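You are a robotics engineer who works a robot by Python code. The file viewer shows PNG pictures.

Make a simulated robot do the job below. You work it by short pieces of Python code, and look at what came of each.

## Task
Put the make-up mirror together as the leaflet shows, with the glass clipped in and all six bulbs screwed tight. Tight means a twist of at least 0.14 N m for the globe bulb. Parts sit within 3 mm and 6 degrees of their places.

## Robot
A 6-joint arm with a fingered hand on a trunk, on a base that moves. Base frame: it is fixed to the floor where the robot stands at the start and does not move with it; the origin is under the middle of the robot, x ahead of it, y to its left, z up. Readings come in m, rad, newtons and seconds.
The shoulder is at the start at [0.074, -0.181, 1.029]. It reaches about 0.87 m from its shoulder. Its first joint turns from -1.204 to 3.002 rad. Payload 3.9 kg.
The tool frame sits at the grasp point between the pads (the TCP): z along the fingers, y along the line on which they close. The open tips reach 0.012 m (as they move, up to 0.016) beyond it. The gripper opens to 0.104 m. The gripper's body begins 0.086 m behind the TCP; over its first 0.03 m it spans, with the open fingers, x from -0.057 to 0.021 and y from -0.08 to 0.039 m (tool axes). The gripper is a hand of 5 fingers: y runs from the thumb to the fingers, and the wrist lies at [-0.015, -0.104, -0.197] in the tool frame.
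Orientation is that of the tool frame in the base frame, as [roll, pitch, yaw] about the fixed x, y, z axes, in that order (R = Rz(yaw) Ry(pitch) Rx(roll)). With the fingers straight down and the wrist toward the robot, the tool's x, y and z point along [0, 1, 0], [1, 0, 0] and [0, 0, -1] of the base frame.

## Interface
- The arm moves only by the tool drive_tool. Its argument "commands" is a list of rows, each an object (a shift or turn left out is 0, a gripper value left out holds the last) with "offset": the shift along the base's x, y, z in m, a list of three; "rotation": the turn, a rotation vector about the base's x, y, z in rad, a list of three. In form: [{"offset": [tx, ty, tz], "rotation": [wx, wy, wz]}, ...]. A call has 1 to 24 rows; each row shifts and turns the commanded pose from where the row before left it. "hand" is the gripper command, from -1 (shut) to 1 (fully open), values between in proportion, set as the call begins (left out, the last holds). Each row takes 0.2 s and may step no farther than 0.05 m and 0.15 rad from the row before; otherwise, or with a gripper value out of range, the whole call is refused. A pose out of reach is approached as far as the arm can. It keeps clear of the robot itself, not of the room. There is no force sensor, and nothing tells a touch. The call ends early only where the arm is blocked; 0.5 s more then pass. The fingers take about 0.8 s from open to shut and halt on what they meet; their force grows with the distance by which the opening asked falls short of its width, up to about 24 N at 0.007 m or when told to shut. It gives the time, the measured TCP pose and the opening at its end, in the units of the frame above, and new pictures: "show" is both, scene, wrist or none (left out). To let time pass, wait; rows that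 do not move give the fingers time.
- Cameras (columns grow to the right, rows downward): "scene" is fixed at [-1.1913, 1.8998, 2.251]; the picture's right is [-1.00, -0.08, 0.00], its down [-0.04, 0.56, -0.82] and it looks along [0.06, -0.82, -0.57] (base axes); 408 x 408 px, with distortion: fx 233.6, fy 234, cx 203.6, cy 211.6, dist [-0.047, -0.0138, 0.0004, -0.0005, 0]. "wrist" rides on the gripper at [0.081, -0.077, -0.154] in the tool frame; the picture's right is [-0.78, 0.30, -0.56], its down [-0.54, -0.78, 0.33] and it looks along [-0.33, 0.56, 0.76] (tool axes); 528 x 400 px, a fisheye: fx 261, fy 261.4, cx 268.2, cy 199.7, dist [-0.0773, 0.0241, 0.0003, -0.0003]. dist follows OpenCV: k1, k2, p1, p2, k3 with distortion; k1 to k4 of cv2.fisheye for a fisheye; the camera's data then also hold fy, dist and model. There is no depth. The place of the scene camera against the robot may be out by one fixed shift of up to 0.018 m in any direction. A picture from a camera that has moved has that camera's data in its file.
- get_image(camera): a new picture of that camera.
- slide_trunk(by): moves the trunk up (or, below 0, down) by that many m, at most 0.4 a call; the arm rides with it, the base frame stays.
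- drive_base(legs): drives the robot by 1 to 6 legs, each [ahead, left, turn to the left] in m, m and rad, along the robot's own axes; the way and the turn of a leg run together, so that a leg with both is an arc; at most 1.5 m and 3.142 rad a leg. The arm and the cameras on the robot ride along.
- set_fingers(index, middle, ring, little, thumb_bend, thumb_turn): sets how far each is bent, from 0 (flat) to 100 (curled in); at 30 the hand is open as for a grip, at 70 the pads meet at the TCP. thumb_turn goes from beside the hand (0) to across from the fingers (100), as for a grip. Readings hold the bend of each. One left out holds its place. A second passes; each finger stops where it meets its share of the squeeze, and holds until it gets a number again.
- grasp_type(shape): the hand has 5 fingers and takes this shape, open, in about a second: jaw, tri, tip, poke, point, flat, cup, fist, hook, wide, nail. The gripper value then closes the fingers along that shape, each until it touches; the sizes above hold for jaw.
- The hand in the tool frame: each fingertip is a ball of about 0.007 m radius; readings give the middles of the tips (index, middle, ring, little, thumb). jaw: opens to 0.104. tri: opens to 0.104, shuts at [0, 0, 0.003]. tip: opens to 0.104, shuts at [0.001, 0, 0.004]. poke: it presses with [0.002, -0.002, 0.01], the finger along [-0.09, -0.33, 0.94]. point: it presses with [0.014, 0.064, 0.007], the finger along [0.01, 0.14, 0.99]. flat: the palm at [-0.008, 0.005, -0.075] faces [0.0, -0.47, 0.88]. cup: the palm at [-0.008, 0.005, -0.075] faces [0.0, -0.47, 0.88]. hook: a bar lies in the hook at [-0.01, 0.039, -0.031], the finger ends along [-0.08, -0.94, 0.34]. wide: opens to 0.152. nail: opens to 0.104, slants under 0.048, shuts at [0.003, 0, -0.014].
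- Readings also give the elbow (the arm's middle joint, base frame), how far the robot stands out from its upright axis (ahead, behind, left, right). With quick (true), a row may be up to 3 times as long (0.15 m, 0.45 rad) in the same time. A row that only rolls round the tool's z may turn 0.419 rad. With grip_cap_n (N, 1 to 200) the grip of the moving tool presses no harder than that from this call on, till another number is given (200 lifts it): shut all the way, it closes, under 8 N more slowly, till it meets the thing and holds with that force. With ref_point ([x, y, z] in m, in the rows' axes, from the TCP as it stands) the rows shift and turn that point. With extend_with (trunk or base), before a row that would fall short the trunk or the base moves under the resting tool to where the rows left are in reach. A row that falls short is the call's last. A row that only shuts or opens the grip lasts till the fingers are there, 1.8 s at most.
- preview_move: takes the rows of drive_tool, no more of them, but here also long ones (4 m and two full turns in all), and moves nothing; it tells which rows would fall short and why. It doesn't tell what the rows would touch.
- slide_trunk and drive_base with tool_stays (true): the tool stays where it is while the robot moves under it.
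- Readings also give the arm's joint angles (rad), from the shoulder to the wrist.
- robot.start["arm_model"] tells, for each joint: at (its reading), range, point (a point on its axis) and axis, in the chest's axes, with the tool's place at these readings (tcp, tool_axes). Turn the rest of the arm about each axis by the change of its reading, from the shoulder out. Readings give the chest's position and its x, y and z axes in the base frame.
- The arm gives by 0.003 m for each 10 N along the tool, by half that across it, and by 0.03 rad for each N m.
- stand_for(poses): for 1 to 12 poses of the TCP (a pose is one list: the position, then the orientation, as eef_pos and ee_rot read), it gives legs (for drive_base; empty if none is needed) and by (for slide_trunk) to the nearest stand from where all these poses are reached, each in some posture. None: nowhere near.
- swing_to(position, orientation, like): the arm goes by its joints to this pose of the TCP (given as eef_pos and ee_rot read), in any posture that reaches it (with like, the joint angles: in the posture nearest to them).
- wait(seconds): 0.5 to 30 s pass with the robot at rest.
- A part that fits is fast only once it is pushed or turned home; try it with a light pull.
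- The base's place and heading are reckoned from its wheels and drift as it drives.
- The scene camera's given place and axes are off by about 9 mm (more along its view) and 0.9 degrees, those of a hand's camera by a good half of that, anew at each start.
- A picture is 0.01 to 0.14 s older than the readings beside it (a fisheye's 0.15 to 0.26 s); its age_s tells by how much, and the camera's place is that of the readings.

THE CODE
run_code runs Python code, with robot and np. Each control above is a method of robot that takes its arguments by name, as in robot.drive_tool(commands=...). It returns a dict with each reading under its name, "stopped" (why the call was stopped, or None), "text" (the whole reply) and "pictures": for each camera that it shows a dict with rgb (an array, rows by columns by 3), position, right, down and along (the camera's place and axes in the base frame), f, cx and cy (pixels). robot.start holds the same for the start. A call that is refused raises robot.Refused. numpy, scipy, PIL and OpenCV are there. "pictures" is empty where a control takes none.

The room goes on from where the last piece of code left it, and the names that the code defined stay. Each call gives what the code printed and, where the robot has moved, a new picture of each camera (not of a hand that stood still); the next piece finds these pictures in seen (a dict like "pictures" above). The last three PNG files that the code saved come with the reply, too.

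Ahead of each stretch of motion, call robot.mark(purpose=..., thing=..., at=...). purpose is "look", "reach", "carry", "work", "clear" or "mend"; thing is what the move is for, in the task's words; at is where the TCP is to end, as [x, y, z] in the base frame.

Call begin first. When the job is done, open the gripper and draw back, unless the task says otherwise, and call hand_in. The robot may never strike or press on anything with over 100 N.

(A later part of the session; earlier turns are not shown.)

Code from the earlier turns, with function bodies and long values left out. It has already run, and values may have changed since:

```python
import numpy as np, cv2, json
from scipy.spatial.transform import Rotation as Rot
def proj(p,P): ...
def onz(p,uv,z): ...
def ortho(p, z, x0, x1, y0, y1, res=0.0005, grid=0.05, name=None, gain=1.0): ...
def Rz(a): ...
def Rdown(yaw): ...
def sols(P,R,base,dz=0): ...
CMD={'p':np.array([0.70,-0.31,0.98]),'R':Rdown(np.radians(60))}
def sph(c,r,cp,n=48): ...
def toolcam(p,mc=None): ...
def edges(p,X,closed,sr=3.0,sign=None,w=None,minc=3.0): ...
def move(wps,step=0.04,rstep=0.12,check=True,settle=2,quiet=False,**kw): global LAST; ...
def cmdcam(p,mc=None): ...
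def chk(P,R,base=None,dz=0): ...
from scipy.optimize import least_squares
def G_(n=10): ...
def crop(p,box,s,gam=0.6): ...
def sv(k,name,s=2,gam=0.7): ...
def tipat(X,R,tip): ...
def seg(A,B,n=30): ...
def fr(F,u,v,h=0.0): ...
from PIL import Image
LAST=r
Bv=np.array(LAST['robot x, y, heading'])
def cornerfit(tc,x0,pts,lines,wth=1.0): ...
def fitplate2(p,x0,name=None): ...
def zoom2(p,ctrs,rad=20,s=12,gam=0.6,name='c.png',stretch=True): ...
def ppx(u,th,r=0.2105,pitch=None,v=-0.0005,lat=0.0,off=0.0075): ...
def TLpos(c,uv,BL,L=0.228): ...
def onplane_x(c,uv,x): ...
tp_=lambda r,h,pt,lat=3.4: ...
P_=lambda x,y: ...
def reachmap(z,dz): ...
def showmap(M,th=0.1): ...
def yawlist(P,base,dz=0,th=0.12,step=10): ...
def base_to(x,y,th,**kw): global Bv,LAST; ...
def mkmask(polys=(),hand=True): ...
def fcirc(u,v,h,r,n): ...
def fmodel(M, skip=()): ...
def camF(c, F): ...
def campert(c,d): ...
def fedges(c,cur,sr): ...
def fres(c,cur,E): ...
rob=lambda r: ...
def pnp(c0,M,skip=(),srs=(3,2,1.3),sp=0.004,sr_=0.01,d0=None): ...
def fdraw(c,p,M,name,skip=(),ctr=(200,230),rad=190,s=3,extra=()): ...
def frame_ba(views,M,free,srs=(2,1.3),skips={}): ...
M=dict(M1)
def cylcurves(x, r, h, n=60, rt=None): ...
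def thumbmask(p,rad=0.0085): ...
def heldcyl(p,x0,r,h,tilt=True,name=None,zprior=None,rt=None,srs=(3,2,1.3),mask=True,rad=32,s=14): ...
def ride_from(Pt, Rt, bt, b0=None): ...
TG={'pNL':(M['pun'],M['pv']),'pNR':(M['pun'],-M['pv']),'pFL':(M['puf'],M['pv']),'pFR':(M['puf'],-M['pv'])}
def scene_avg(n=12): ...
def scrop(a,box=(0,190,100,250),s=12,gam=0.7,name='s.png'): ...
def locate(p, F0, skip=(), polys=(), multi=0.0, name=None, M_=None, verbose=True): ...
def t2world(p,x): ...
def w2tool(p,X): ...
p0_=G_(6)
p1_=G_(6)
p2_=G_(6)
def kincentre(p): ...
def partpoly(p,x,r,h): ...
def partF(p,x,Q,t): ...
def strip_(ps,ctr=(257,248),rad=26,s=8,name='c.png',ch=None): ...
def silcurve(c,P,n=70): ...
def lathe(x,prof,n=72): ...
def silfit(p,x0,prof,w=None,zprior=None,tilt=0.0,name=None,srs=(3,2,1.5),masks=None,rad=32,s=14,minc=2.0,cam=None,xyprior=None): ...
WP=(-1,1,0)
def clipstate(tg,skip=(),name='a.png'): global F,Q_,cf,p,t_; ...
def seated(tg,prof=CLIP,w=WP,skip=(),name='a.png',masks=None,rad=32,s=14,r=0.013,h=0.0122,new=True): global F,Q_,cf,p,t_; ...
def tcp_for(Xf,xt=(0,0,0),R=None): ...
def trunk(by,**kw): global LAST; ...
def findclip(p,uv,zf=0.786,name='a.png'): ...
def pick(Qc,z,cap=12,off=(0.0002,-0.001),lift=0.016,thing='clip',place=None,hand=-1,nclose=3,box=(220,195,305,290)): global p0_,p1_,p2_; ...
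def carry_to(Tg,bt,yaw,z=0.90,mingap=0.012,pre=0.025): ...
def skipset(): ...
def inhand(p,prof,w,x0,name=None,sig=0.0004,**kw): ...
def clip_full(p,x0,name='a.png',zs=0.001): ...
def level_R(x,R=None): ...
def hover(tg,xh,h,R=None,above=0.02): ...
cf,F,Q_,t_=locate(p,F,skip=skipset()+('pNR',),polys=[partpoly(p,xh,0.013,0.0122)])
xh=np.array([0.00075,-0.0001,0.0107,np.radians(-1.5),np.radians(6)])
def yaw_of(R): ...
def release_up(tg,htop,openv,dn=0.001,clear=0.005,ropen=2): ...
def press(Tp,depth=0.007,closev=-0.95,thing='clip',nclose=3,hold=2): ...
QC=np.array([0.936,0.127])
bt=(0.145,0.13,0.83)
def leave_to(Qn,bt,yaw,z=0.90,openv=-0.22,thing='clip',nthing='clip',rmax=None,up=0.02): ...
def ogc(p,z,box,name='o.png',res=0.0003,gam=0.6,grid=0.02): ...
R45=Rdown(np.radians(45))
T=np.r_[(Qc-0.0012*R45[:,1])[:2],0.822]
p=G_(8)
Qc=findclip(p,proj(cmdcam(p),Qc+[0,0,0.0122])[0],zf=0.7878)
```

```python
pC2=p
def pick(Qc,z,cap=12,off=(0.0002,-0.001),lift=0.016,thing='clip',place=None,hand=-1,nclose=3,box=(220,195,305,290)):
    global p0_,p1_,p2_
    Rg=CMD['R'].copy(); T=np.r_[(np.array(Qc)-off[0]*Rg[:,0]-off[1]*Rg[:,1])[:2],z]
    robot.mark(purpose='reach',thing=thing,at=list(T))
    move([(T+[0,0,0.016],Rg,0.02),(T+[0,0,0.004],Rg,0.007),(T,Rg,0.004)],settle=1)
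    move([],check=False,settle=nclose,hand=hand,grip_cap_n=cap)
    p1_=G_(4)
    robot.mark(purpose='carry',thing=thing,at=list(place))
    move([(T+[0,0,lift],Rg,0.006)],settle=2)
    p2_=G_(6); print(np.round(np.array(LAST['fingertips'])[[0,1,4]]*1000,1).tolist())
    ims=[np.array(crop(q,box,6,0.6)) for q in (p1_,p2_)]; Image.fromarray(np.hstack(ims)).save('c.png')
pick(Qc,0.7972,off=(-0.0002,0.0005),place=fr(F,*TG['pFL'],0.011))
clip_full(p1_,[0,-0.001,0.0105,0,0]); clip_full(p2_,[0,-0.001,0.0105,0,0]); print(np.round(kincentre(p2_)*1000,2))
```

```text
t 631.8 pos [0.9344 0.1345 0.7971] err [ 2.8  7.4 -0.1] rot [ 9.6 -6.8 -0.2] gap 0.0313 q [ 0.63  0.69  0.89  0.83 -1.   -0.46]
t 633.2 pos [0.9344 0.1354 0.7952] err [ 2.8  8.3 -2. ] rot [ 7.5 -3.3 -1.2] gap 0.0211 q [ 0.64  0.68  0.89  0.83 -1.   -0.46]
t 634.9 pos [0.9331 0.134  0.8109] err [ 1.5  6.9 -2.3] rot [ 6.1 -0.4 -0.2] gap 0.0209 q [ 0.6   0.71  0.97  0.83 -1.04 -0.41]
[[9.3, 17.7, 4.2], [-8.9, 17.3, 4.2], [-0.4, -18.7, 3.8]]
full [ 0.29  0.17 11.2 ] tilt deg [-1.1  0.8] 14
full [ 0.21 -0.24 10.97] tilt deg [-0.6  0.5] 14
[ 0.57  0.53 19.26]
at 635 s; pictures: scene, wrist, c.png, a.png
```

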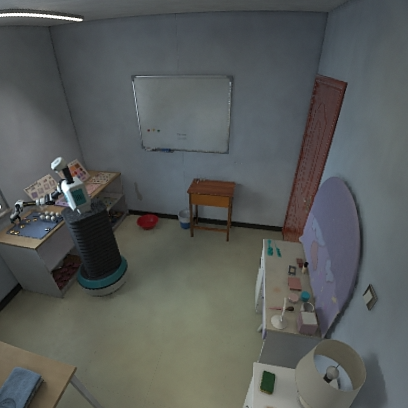

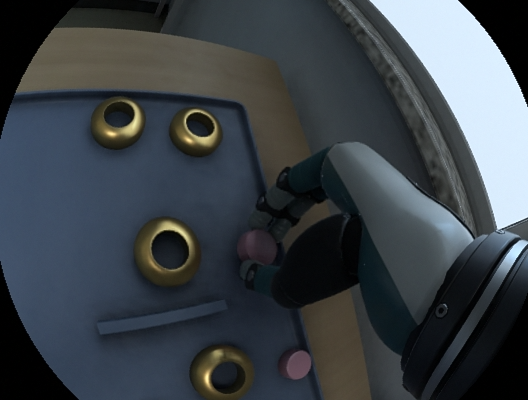

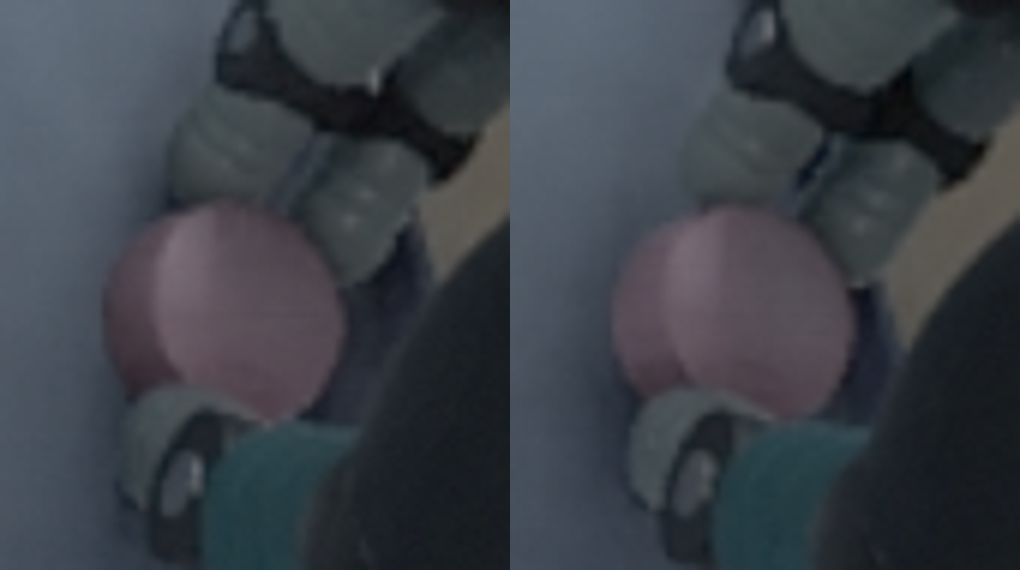

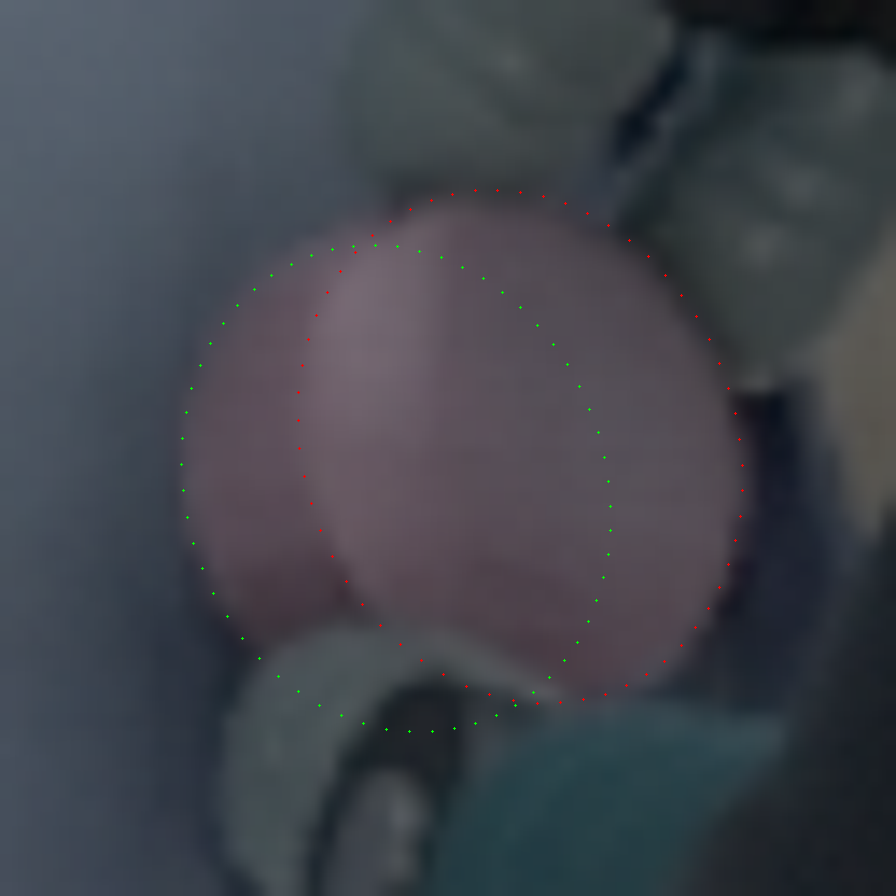

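```python
def viewq(tg,yaw,h=0.022,skip=()):
    q=dict(p); q['cp']=fr(F,tg[0],tg[1],h); q['cR']=Rdown(np.radians(yaw)); c=camF(cmdcam(q),F); m=mkmask([np.array([(215,215),(290,215),(290,280),(215,280)])])
    J=[];n_=0
    for nm,X,cl,kind in fmodel(M,skip):
        uv=proj(c,X); ok=(uv[:,0]>3)&(uv[:,0]<524)&(uv[:,1]>3)&(uv[:,1]<396)&(np.hypot(uv[:,0]-268,uv[:,1]-200)<265); ok&=~m[np.clip(uv[:,1].astype(int),0,399),np.clip(uv[:,0].astype(int),0,527)]
        if kind=='b': ok&=np.arange(len(X))%3==0
        if not ok.any(): continue
        t=np.gradient(uv,axis=0); t/=np.linalg.norm(t,axis=1)[:,None]; n=np.stack([t[:,1],-t[:,0]],1)
        Tg=np.r_[tg,0.007]; rows=[]
        for k in range(6):
            d=np.zeros(6); d[k]=1e-5; X2=(X-Tg)@Rot.from_rotvec(d[3:]).as_matrix().T+Tg+d[:3]; rows.append(np.sum((proj(c,X2)-uv)*n,1)/1e-5)
        J.append(np.array(rows).T[ok]); n_+=ok.sum()
    J=np.vstack(J); C=np.linalg.inv(J.T@J/0.5**2+np.diag([1e2]*3+[1e4]*3)); return int(n_),np.round(np.sqrt(np.diag(C))[:3]*1000,2).tolist()
for nm in ('pFL','pFR'):
    for yaw in (20,0,-20,-40,-60,-80): print(nm,yaw,viewq(TG[nm],yaw,skip=skipset()))
print(viewq(TG['pNL'],-28))
```

```text
pFL 20 (234, [0.05, 0.05, 0.09])
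pFL 0 (257, [0.04, 0.04, 0.11])
pFL -20 (201, [0.05, 0.05, 0.17])
pFL -40 (136, [0.07, 0.07, 0.23])
pFL -60 (94, [0.16, 0.09, 0.45])
pFL -80 (103, [0.13, 0.07, 0.55])
pFR 20 (264, [0.07, 0.08, 0.11])
pFR 0 (182, [0.07, 0.11, 0.1])
pFR -20 (147, [0.08, 0.09, 0.13])
pFR -40 (189, [0.06, 0.08, 0.18])
pFR -60 (235, [0.05, 0.08, 0.17])
pFR -80 (42, [0.2, 0.14, 1.06])
(447, [0.05, 0.05, 0.13])
at 635 s; pictures: none, as the robot has not moved
```

```python
def carry_to(Tg,bt,yaw,z=0.90,mingap=0.012,pre=0.025,rmax=None):
    Rt=Rdown(np.radians(yaw)); Pt=np.r_[Tg[:2],z]
    if rmax is not None:
        d=Pt[:2]-np.array(bt[:2]); Pt[:2]=np.array(bt[:2])+d*min(1,rmax/np.linalg.norm(d))
    Pl,Rl=ride_from(Pt,Rt,np.array(bt))
    sw=[Rz((bt[2]-Bv[2])*s)@(Pl-[Bv[0],Bv[1],0])+np.r_[Bv[:2]+(np.array(bt[:2])-Bv[:2])*s,0] for s in np.linspace(0,1,21)]
    m1,m2=chk(Pl,Rl)[0],chk(np.r_[Tg[:2],Tg[2]+0.01],Rt,bt)[0]; xm=max(a[0] for a in sw if a[1]<-0.09)
    print('margins',m1,m2,'start',np.round(Pl,3),'x max by the leaflet',xm.round(3)); assert m1>0.1 and m2>0.1 and xm<0.825
    P0=CMD['p'].copy(); w=[(P0+[0,0,pre],CMD['R'],0.025)] if pre else []
    mid=P0+(Pl-P0)*0.25; mid[2]=max(P0[2]+pre,z-0.015); Rm=Rot.from_rotvec(0.3*Rot.from_matrix(Rl@CMD['R'].T).as_rotvec()).as_matrix()@CMD['R']
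    move(w+[(mid,Rm),(Pl,Rl)],step=0.04,settle=0)
    assert LAST['finger_gap']>mingap
    base_to(*bt)
carry_to(fr(F,*TG['pFL']),(0.125,0.0,0.22),-8)
p=G_(10); xh=clip_full(p,[0.0002,-0.0002,0.0108,0,0]); print(np.round(kincentre(p)*1000,2))
cf,F,Q_,t_=locate(p,F,skip=skipset(),multi=0.01,polys=[partpoly(p,xh,0.013,0.0122)],name='o.png')
```

```text
margins 0.68 0.77 start [0.857 0.172 0.9  ] x max by the leaflet 0.829
Traceback (most recent call last):
  File "code412", line 14, in <module>
    carry_to(fr(F,*TG['pFL']),(0.125,0.0,0.22),-8)
    ~~~~~~~~^^^^^^^^^^^^^^^^^^^^^^^^^^^^^^^^^^^^^^
  File "code412", line 8, in carry_to
    print('margins',m1,m2,'start',np.round(Pl,3),'x max by the leaflet',xm.round(3)); assert m1>0.1 and m2>0.1 and xm<0.825
                                                                                             ^^^^^^^^^^^^^^^^^^^^^^^^^^^^^^
AssertionError
at 635 s; pictures: none, as the robot has not moved
```

```python
carry_to(fr(F,*TG['pFL']),(0.125,0.0,0.22),-8,rmax=0.685)
p=G_(10); xh=clip_full(p,[0.0002,-0.0002,0.0108,0,0]); print(np.round(kincentre(p)*1000,2))
cf,F,Q_,t_=locate(p,F,skip=skipset(),multi=0.01,polys=[partpoly(p,xh,0.013,0.0122)],name='o.png')
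```

```text
margins 0.66 0.77 start [0.828 0.171 0.9  ] x max by the leaflet 0.8
t 637.4 pos [0.831  0.1774 0.8982] err [ 2.6  6.8 -1.8] rot [  9.6  -3.9 -11.2] gap 0.0 q [ 0.28  0.72  1.76  0.45 -1.36  0.48]
Traceback (most recent call last):
  File "code413", line 1, in <module>
    carry_to(fr(F,*TG['pFL']),(0.125,0.0,0.22),-8,rmax=0.685)
    ~~~~~~~~^^^^^^^^^^^^^^^^^^^^^^^^^^^^^^^^^^^^^^^^^^^^^^^^^
  File "code412", line 12, in carry_to
    assert LAST['finger_gap']>mingap
           ^^^^^^^^^^^^^^^^^^^^^^^^^
AssertionError
at 637 s; pictures: scene, wrist
```

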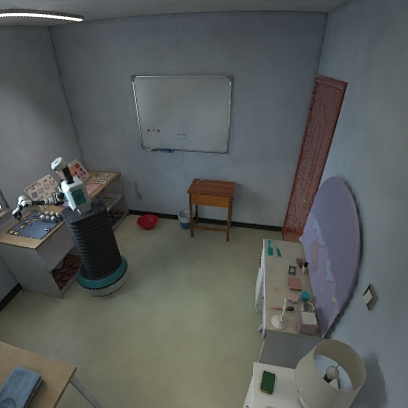

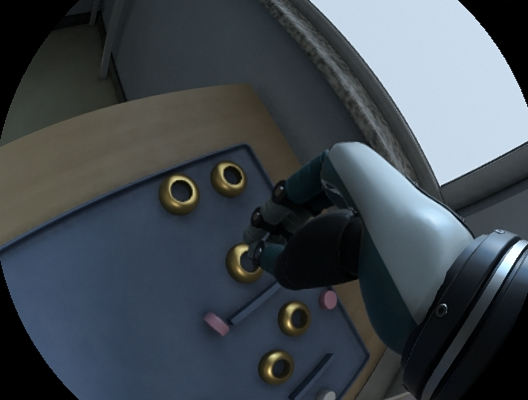

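```python
p=G_(16); pD=p; zoom2(p,[(222,318)],rad=32,s=14,gam=0.7); ogc(p,0.800,(0.74,0.96,0.0,0.22),res=0.0003); print(LAST['time'])
```

```text
box origin 190 286 scale 14
637.4
at 637 s; pictures: c.png, o.png
```

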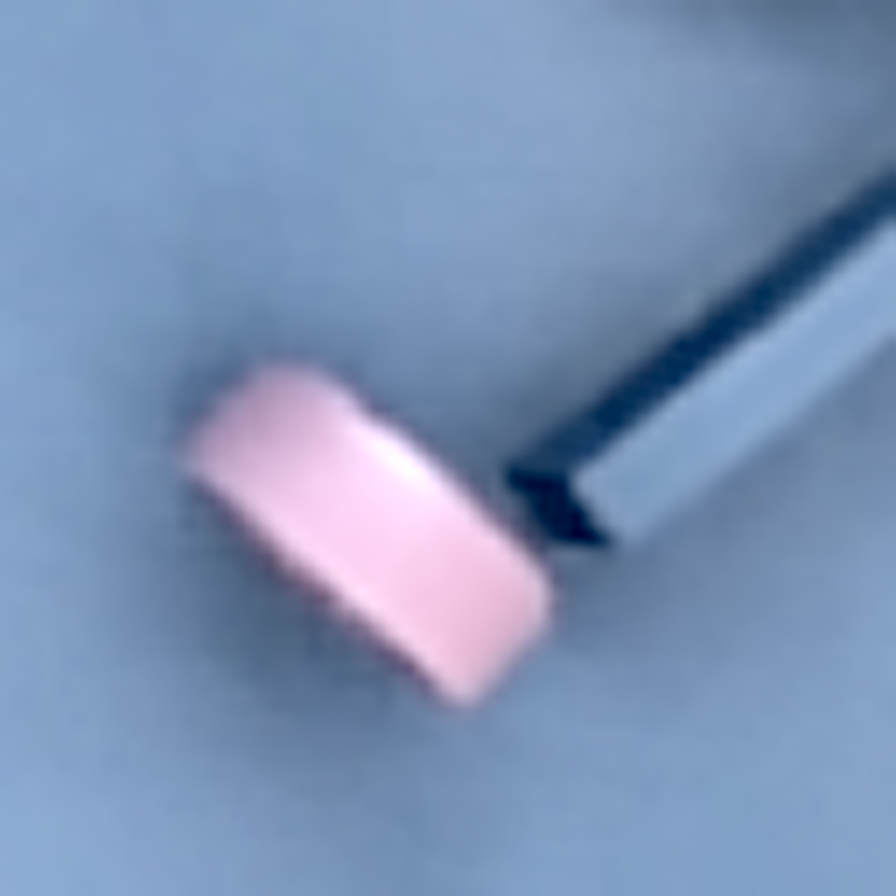

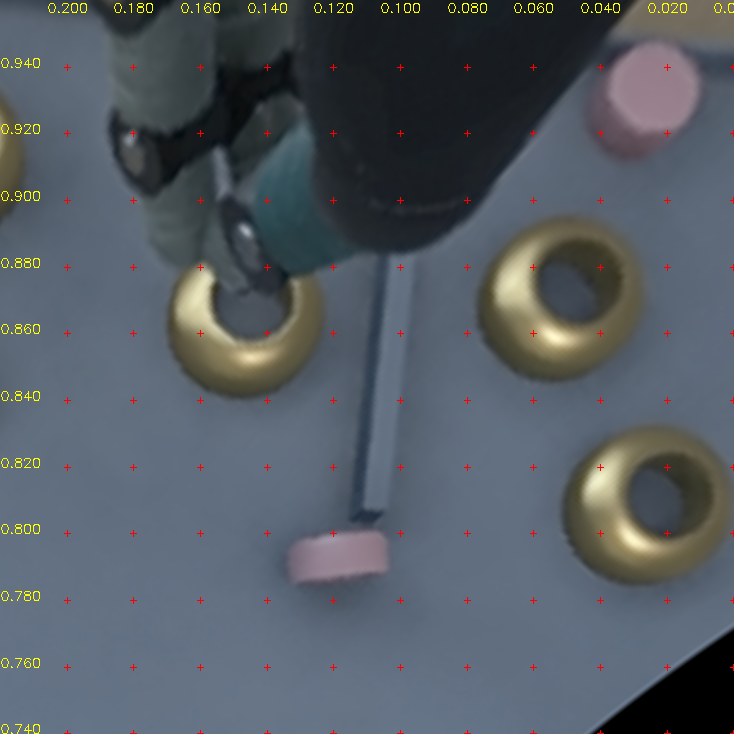

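```python
R25=Rdown(np.radians(25)); zf=0.7878
IT=np.array([0.009,0.028,0.0038])
Xc=np.array([0.7925,0.1185,zf]); ax=np.array([np.cos(0.08),np.sin(0.08),0])
Ph,_=tipat(Xc+ax*0.020+[0,0,0.045],R25,IT); print(Ph,chk(Ph,R25))
robot.mark(purpose='mend',thing='clip',at=list(Ph))
move([(Ph+[0.005,0.005,0.02],R25),(Ph,R25,0.02)],step=0.035,settle=3,hand=-0.2,grip_cap_n=200)
p=G_(12); zoom2(p,[(250,240)],rad=55,s=9,gam=0.7); print(np.round(np.array(LAST['fingertips'])[[0,1,4]]*1000,1).tolist())
```

```text
[0.7909 0.1001 0.8366] (np.float64(0.42), array([-0.22,  1.03,  0.  ,  1.87,  0.54, -0.97,  0.79]))
t 639.8 pos [0.7906 0.109  0.8356] err [-0.3  8.9 -1. ] rot [ 8.1 -5.7 -7.2] gap 0.0411 q [-0.19  0.99  1.88  0.51 -1.01  0.78]
box origin 195 185 scale 9
[[10.0, 28.4, 4.6], [-8.3, 28.0, 3.5], [-0.7, -28.6, 3.1]]
at 640 s; pictures: scene, wrist, c.png
```

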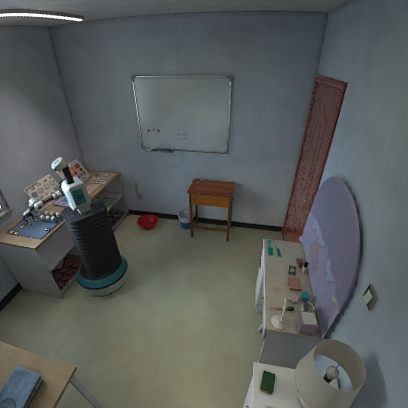

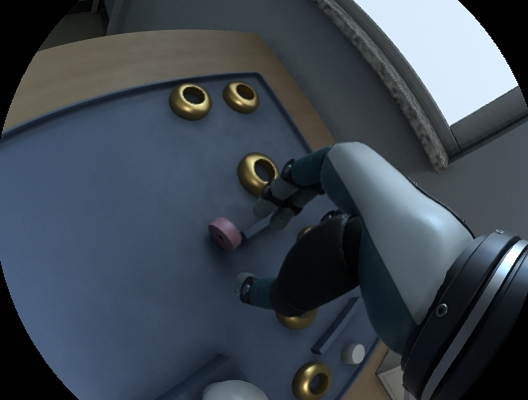

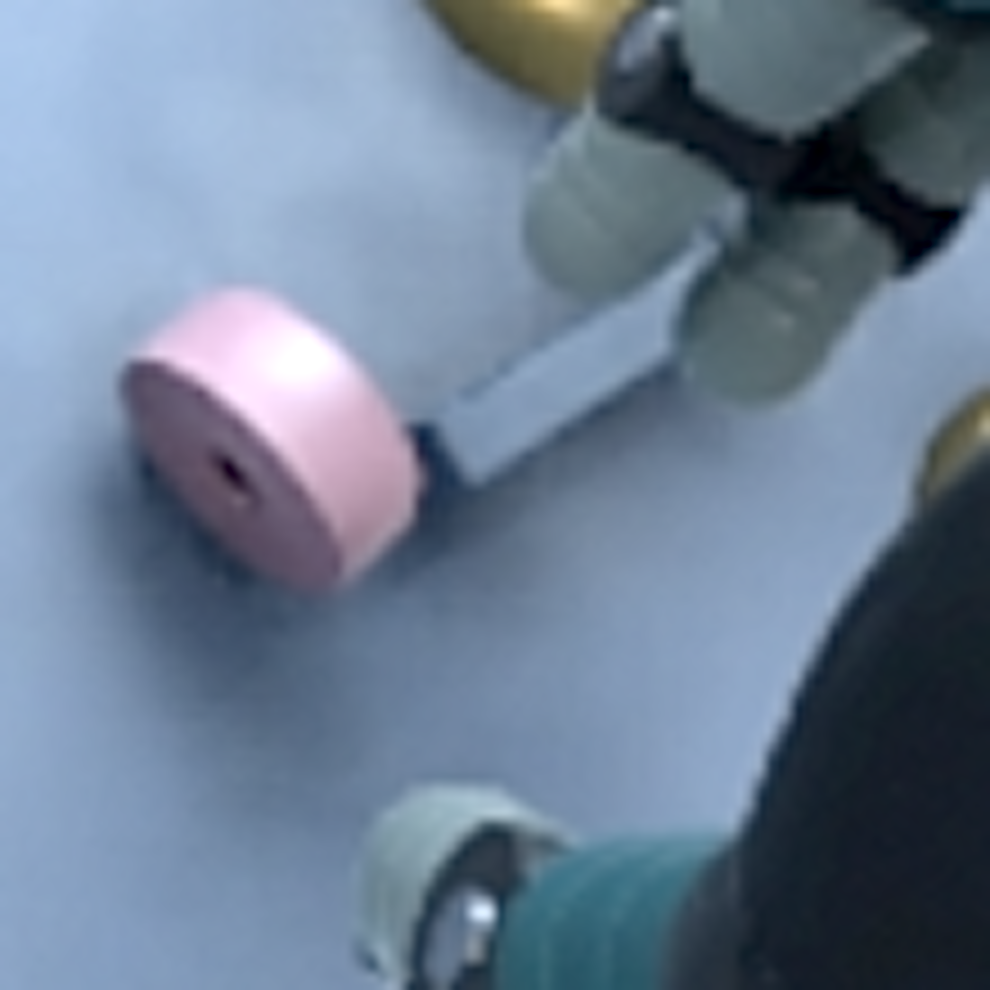

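```python
c=cmdcam(p); X=onz(c,[(220.3,237.3),(208.3,226.8),(231.5,249.3)],zf+0.013); print(X)
def edgeclip(x):
    a=np.array([np.cos(x[2]),np.sin(x[2]),0]); l=np.array([-a[1],a[0],0]); t=np.linspace(0,2*np.pi,60,endpoint=False)
    C=np.array([x[0],x[1],zf+0.013])+0.013*(np.outer(np.cos(t),l)+np.outer(np.sin(t),[0,0,1])); return np.vstack([C,C+a*0.0122])
x=np.array([X[0,0],X[0,1],0.08]); c['mask']=mkmask(hand=False)
for sr in (3,2):
    i,e,n,st=edges(c,silcurve(c,edgeclip(x)),True,sr,w=WP,minc=2)
    x=least_squares(lambda x: rob(((proj(c,edgeclip(x))@n.T).max(0)-np.sum(e*n,1))/0.3),x,x_scale=[0.001,0.001,0.02]).x
print(x,np.degrees(x[2]))
ax=np.array([np.cos(x[2]),np.sin(x[2]),0]); Xb=np.array([x[0],x[1],zf])+ax*0.0122; IT=np.array([0.0095,0.0282,0.004])
w=[tipat(Xb+ax*0.012+[0,0,0.0245],R25,IT)+(0.011,),tipat(Xb+ax*0.007+[0,0,0.0245],R25,IT),tipat(Xb-ax*0.011+[0,0,0.026],R25,IT)+(0.007,),tipat(Xb-ax*0.012+[0,0,0.04],R25,IT)]
robot.mark(purpose='mend',thing='clip',at=list(w[2][0]))
move(w,settle=4)
p=G_(12); zoom2(p,[(250,250)],rad=55,s=9,gam=0.7)
```

```text
[[0.7879 0.1198 0.8008]
 [0.7847 0.1322 0.8008]
 [0.7897 0.1065 0.8008]]
[0.7884 0.1206 0.0128] 0.7333163099203155
t 642.1 pos [0.7694 0.1072 0.8308] err [ 2.4  7.1 -1. ] rot [  9.5  -6.2 -10.2] gap 0.0412 q [-0.28  1.02  1.95  0.46 -0.99  0.88]
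box origin 195 195 scale 9
at 642 s; pictures: scene, wrist, c.png
```

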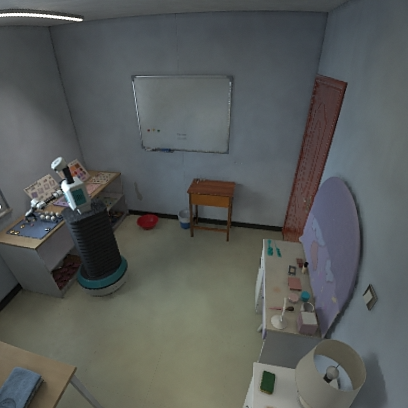

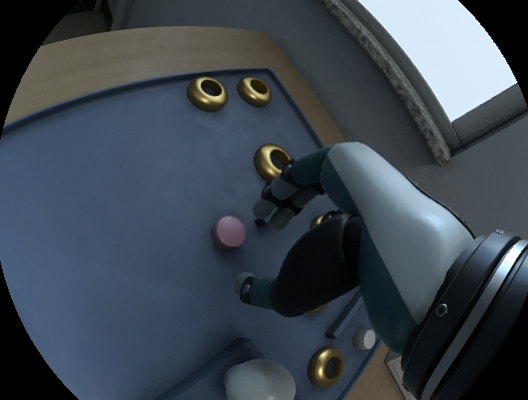

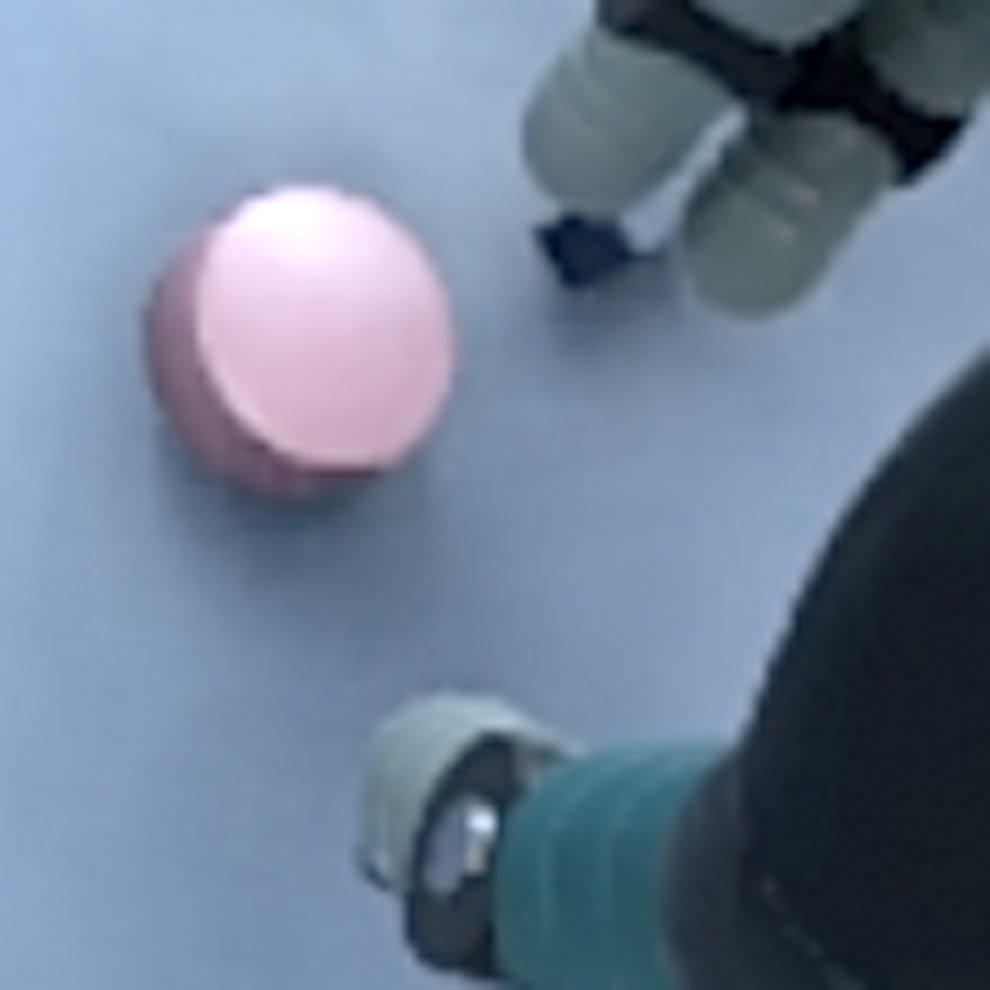

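```python
Qc=findclip(p,(229,232),zf=0.7878)
move([(np.r_[Qc[:2],0.818],None)],settle=0,hand=-0.33,quiet=True)
pick(Qc,0.7958,cap=7,off=(0.0,-0.0005),place=fr(F,*TG['pFL'],0.011),nclose=4)
clip_full(p1_,[0,-0.001,0.0105,0,0]); xh=clip_full(p2_,[0,-0.001,0.0105,0,0]); print(np.round(kincentre(p2_)*1000,2))
```

```text
clip [0.7735 0.119  0.7878] 0.12 free z [0.7733 0.119  0.7881]
t 644.1 pos [0.7749 0.1264 0.7956] err [ 1.   7.2 -0.2] rot [ 7.2 -6.1 -8.1] gap 0.0349 q [-0.11  0.76  1.82  0.37 -1.05  0.65]
t 645.5 pos [0.7746 0.1261 0.7957] err [ 0.7  6.9 -0.1] rot [ 9.9 -7.1 -6.2] gap 0.0212 q [-0.11  0.76  1.82  0.37 -1.05  0.65]
t 646.6 pos [0.7752 0.1282 0.8083] err [ 1.3  9.  -3.5] rot [ 9.5 -4.  -9.2] gap 0.0198 q [-0.12  0.8   1.86  0.39 -1.08  0.68]
[[8.9, 12.9, 3.5], [-9.2, 15.9, 3.4], [0.4, -23.1, 3.4]]
full [-1.41 -1.77 11.57] tilt deg [-0.9  0.3] 15
full [-0.79 -1.94 11.2 ] tilt deg [-0.7  4.5] 14
[-3.08 -3.27 20.13]
at 647 s; pictures: scene, wrist, c.png, a.png
```

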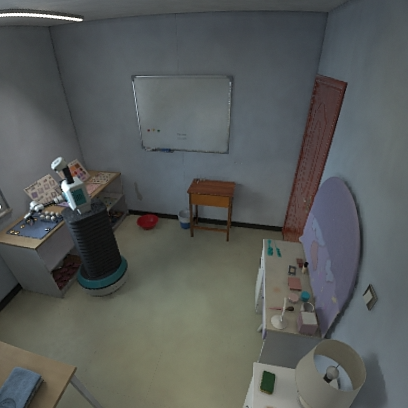

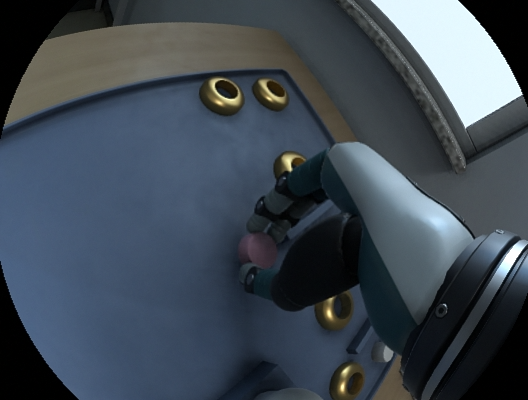

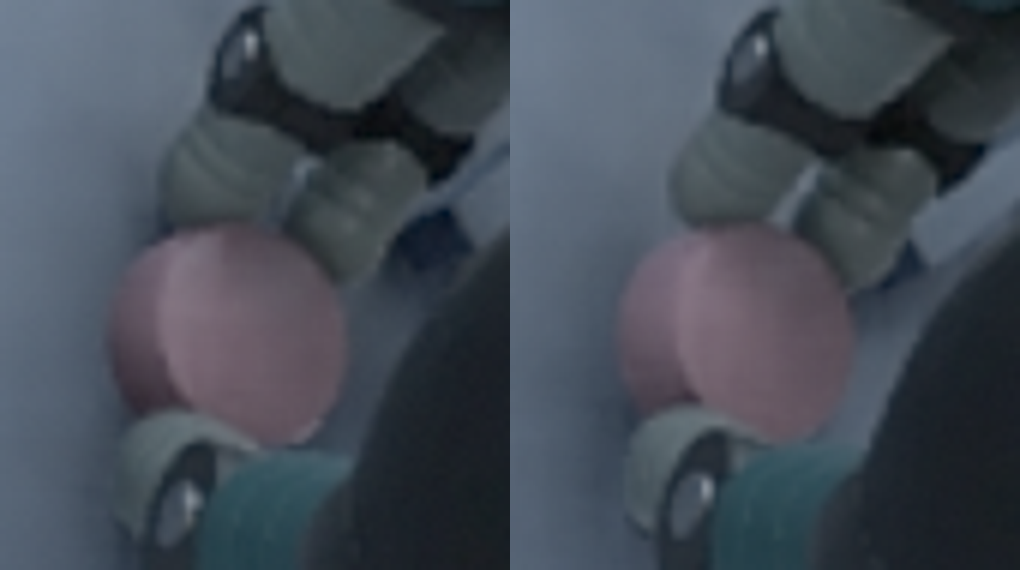

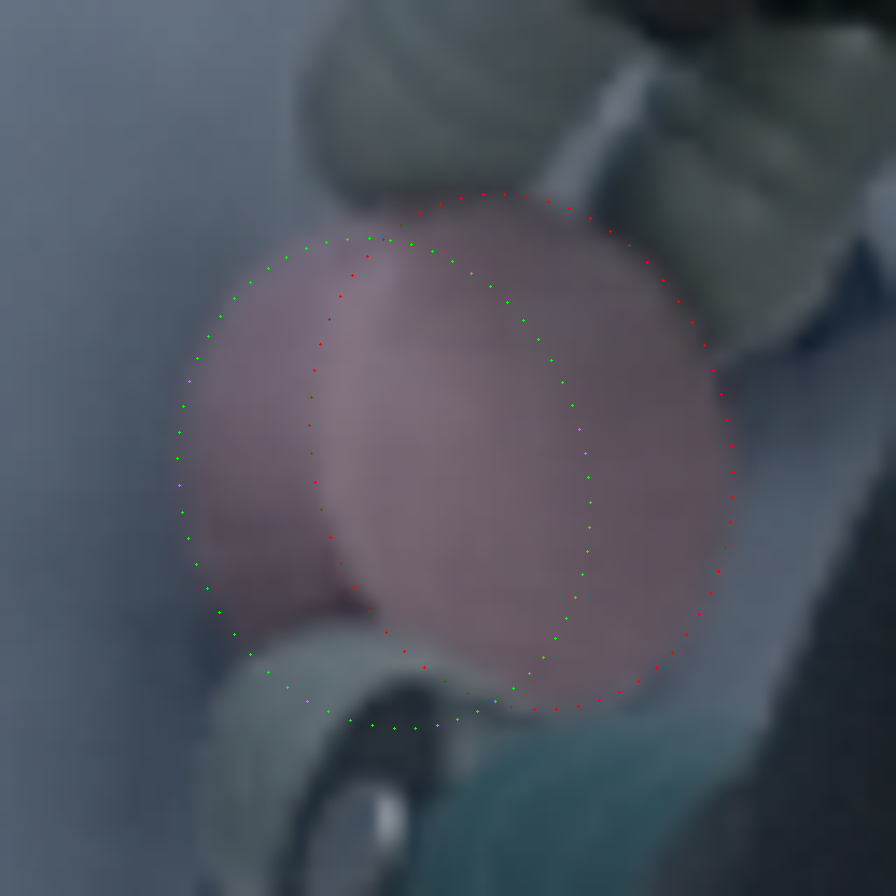

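```python
P0=CMD['p'].copy()
move([(P0+[0.01,0.005,0.078],None,0.02)],settle=2)
p=G_(6); xh=clip_full(p,xh); print(np.round(np.array(LAST['fingertips'])[[0,1,4]]*1000,1).tolist()); strip_([p1_,p2_,p])
```

```text
t 647.9 pos [0.7858 0.1325 0.8856] err [ 1.9  8.3 -4.2] rot [ 9.5 -4.  -9.2] gap 0.0198 q [-0.1   1.03  1.99  0.56 -1.16  0.82]
full [-0.49 -1.09 11.72] tilt deg [-4.   8.3] 12
[[8.9, 12.9, 3.5], [-9.2, 15.9, 3.4], [0.4, -23.1, 3.4]]
at 648 s; pictures: scene, wrist, a.png, c.png
```

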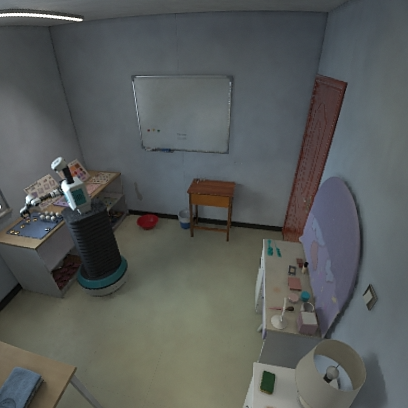

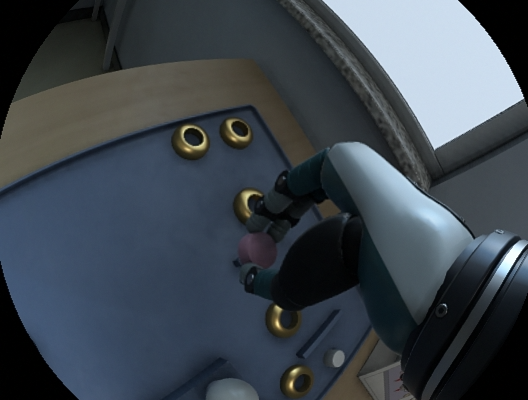

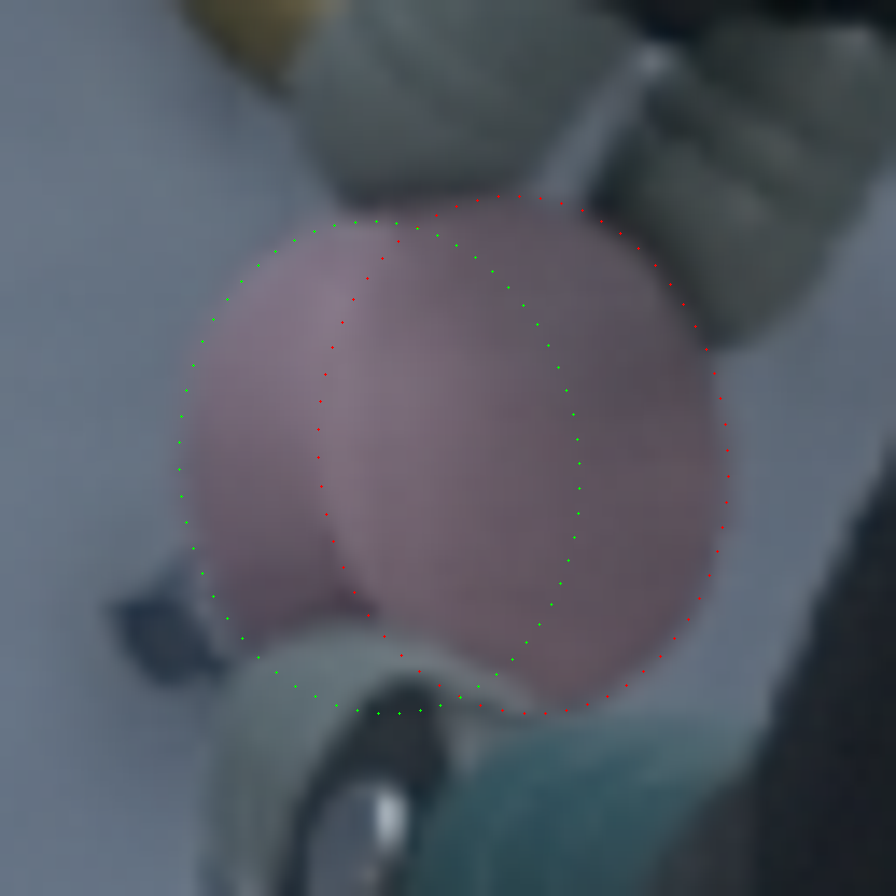

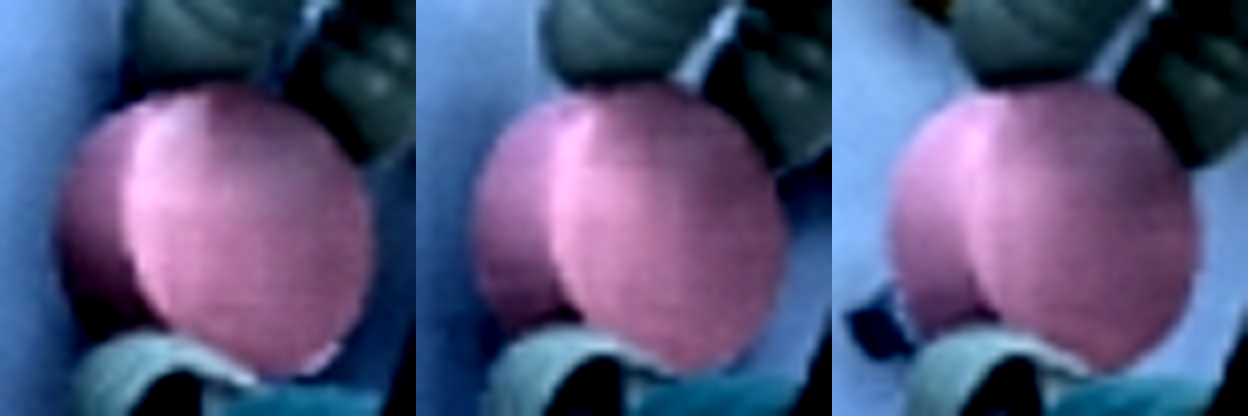

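```python
tc=toolcam(p)
im=np.array(crop(p,(225,160,325,290),8,0.5))
T=np.array(LAST['fingertips'])
for i in (0,1,4):
    for uv in proj(tc,sph(T[i],0.007,tc['position'],40)): cv2.circle(im,(int((uv[0]-225+0.5)*8),int((uv[1]-160+0.5)*8)),1,(255,0,0),-1)
for dy in (0,0.006,0.012):
    for i in (0,1):
        for uv in proj(tc,seg(T[i],T[i]+[0,dy,-0.022],8)): cv2.circle(im,(int((uv[0]-225+0.5)*8),int((uv[1]-160+0.5)*8)),1,(0,255,0),-1)
Image.fromarray(im).save('c.png')
for x in (0.015,0.017,0.019): print(x,np.round(onplane_x(tc,[(262,202.5),(282,179)],x)*1000,1))
print(robot.start.keys())
```

```text
0.015 [[ 15.   25.   -9.3]
 [ 15.   37.9 -27.1]]
0.017 [[ 17.   21.6 -14.3]
 [ 17.   34.  -31.4]]
0.019 [[ 19.   18.1 -19.2]
 [ 19.   30.1 -35.7]]
dict_keys(['stopped', 'text', 'time', 'eef_pos', 'ee_rot', 'finger_gap', 'shape', 'bend', 'fingertips', 'joint angles', 'elbow', 'trunk travel left (down, up)', 'robot x, y, heading', 'stands out', 'chest position', 'chest axes', 'pictures', 'arm_model'])
at 648 s; pictures: c.png
```

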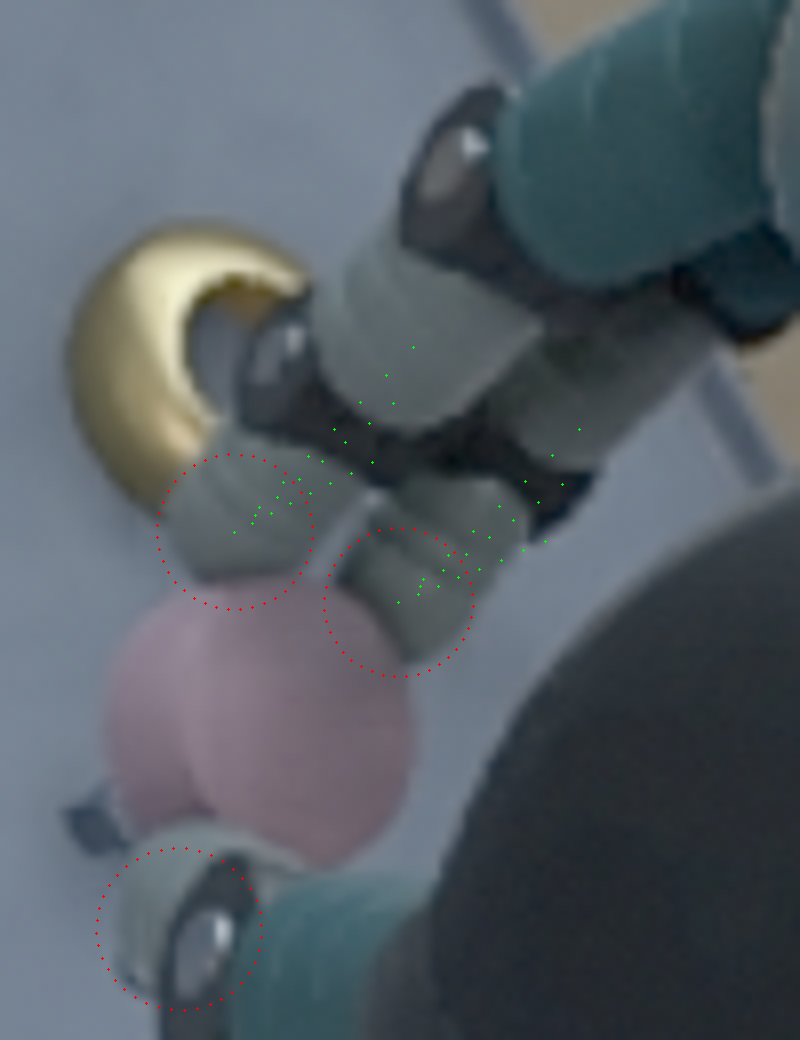

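```python
Tb=np.r_[P0[:2],0.7975]
robot.mark(purpose='mend',thing='clip',at=list(Tb))
move([(Tb+[0,0,0.012],None,0.04),(Tb,None,0.006),(Tb-[0,0,0.0095],None,0.0035)],settle=2,hand=-1,grip_cap_n=9)
p1_=G_(4); clip_full(p1_,[0,-0.001,0.0100,0,0]); print(np.round(np.array(LAST['fingertips'])[[0,1,4]]*1000,1).tolist())
move([(Tb+[0,0,0.014],None,0.008)],settle=2)
p2_=G_(6); xh=clip_full(p2_,[0,-0.001,0.0100,0,0]); print(np.round(np.array(LAST['fingertips'])[[0,1,4]]*1000,1).tolist()); strip_([p,p1_,p2_])
```

```text
t 650.1 pos [0.7756 0.1276 0.7949] err [1.7 8.4 6.9] rot [ 9.8 -9.3 -2.2] gap 0.0195 q [-0.1   0.75  1.81  0.37 -1.05  0.63]
full [-2.44 -0.38  9.83] tilt deg [-5.7 -1.4] 14
[[8.0, 11.2, 4.4], [-7.7, 14.2, 3.3], [-0.7, -20.0, 1.9]]
t 651.4 pos [0.7736 0.1277 0.8085] err [-0.3  8.5 -3. ] rot [ 8.1 -5.7 -8.2] gap 0.0179 q [-0.13  0.8   1.87  0.39 -1.08  0.69]
full [-1.99 -1.    9.91] tilt deg [-4.1 -1.1] 13
[[8.2, 12.7, 4.5], [-7.7, 14.2, 3.3], [-0.2, -20.0, 3.0]]
at 651 s; pictures: scene, wrist, a.png, c.png
```

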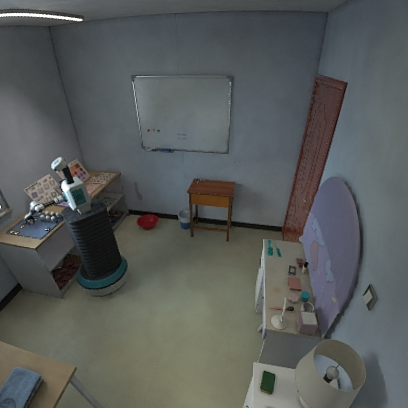

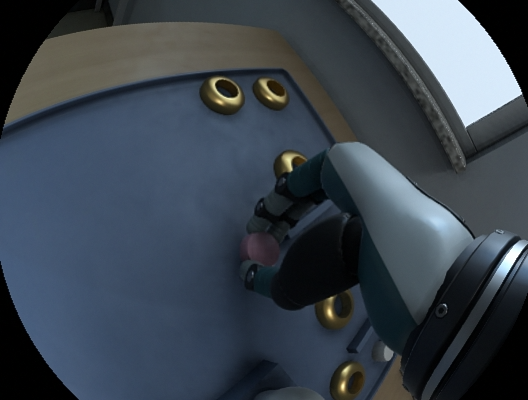

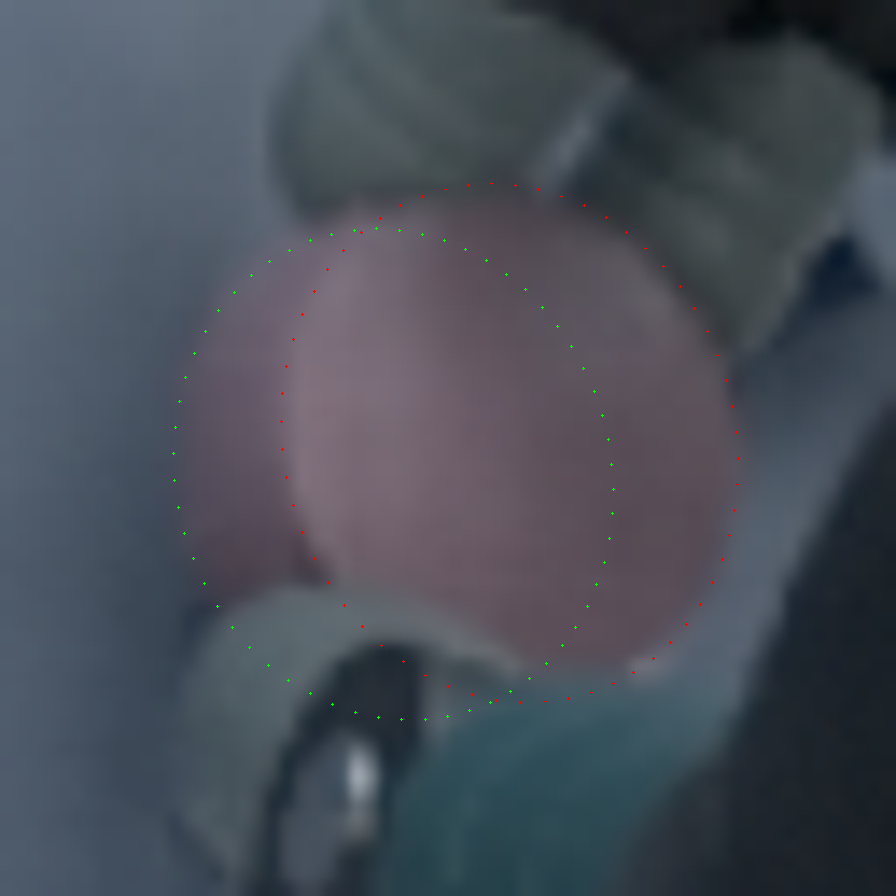

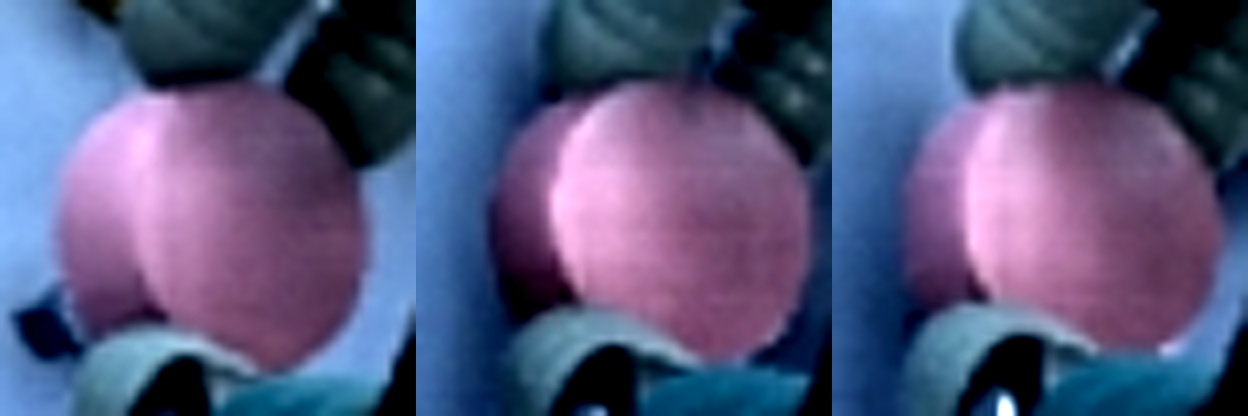

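```python
P0=CMD['p'].copy()
move([(P0+[0.01,0.005,0.078],None,0.03)],settle=2)
p=G_(6); xh=clip_full(p,xh); print(np.round(np.array(LAST['fingertips'])[[0,1,4]]*1000,1).tolist()); strip_([p1_,p2_,p])
```

```text
t 652.7 pos [0.7836 0.1309 0.8894] err [-0.3  6.7 -0.1] rot [ 8.1 -5.7 -8.2] gap 0.0179 q [-0.13  1.06  2.    0.56 -1.15  0.85]
full [-1.64 -0.65  9.4 ] tilt deg [-8.5  3.6] 11
[[8.2, 12.7, 4.5], [-7.7, 14.2, 3.3], [-1.4, -18.8, 3.1]]
at 653 s; pictures: scene, wrist, a.png, c.png
```

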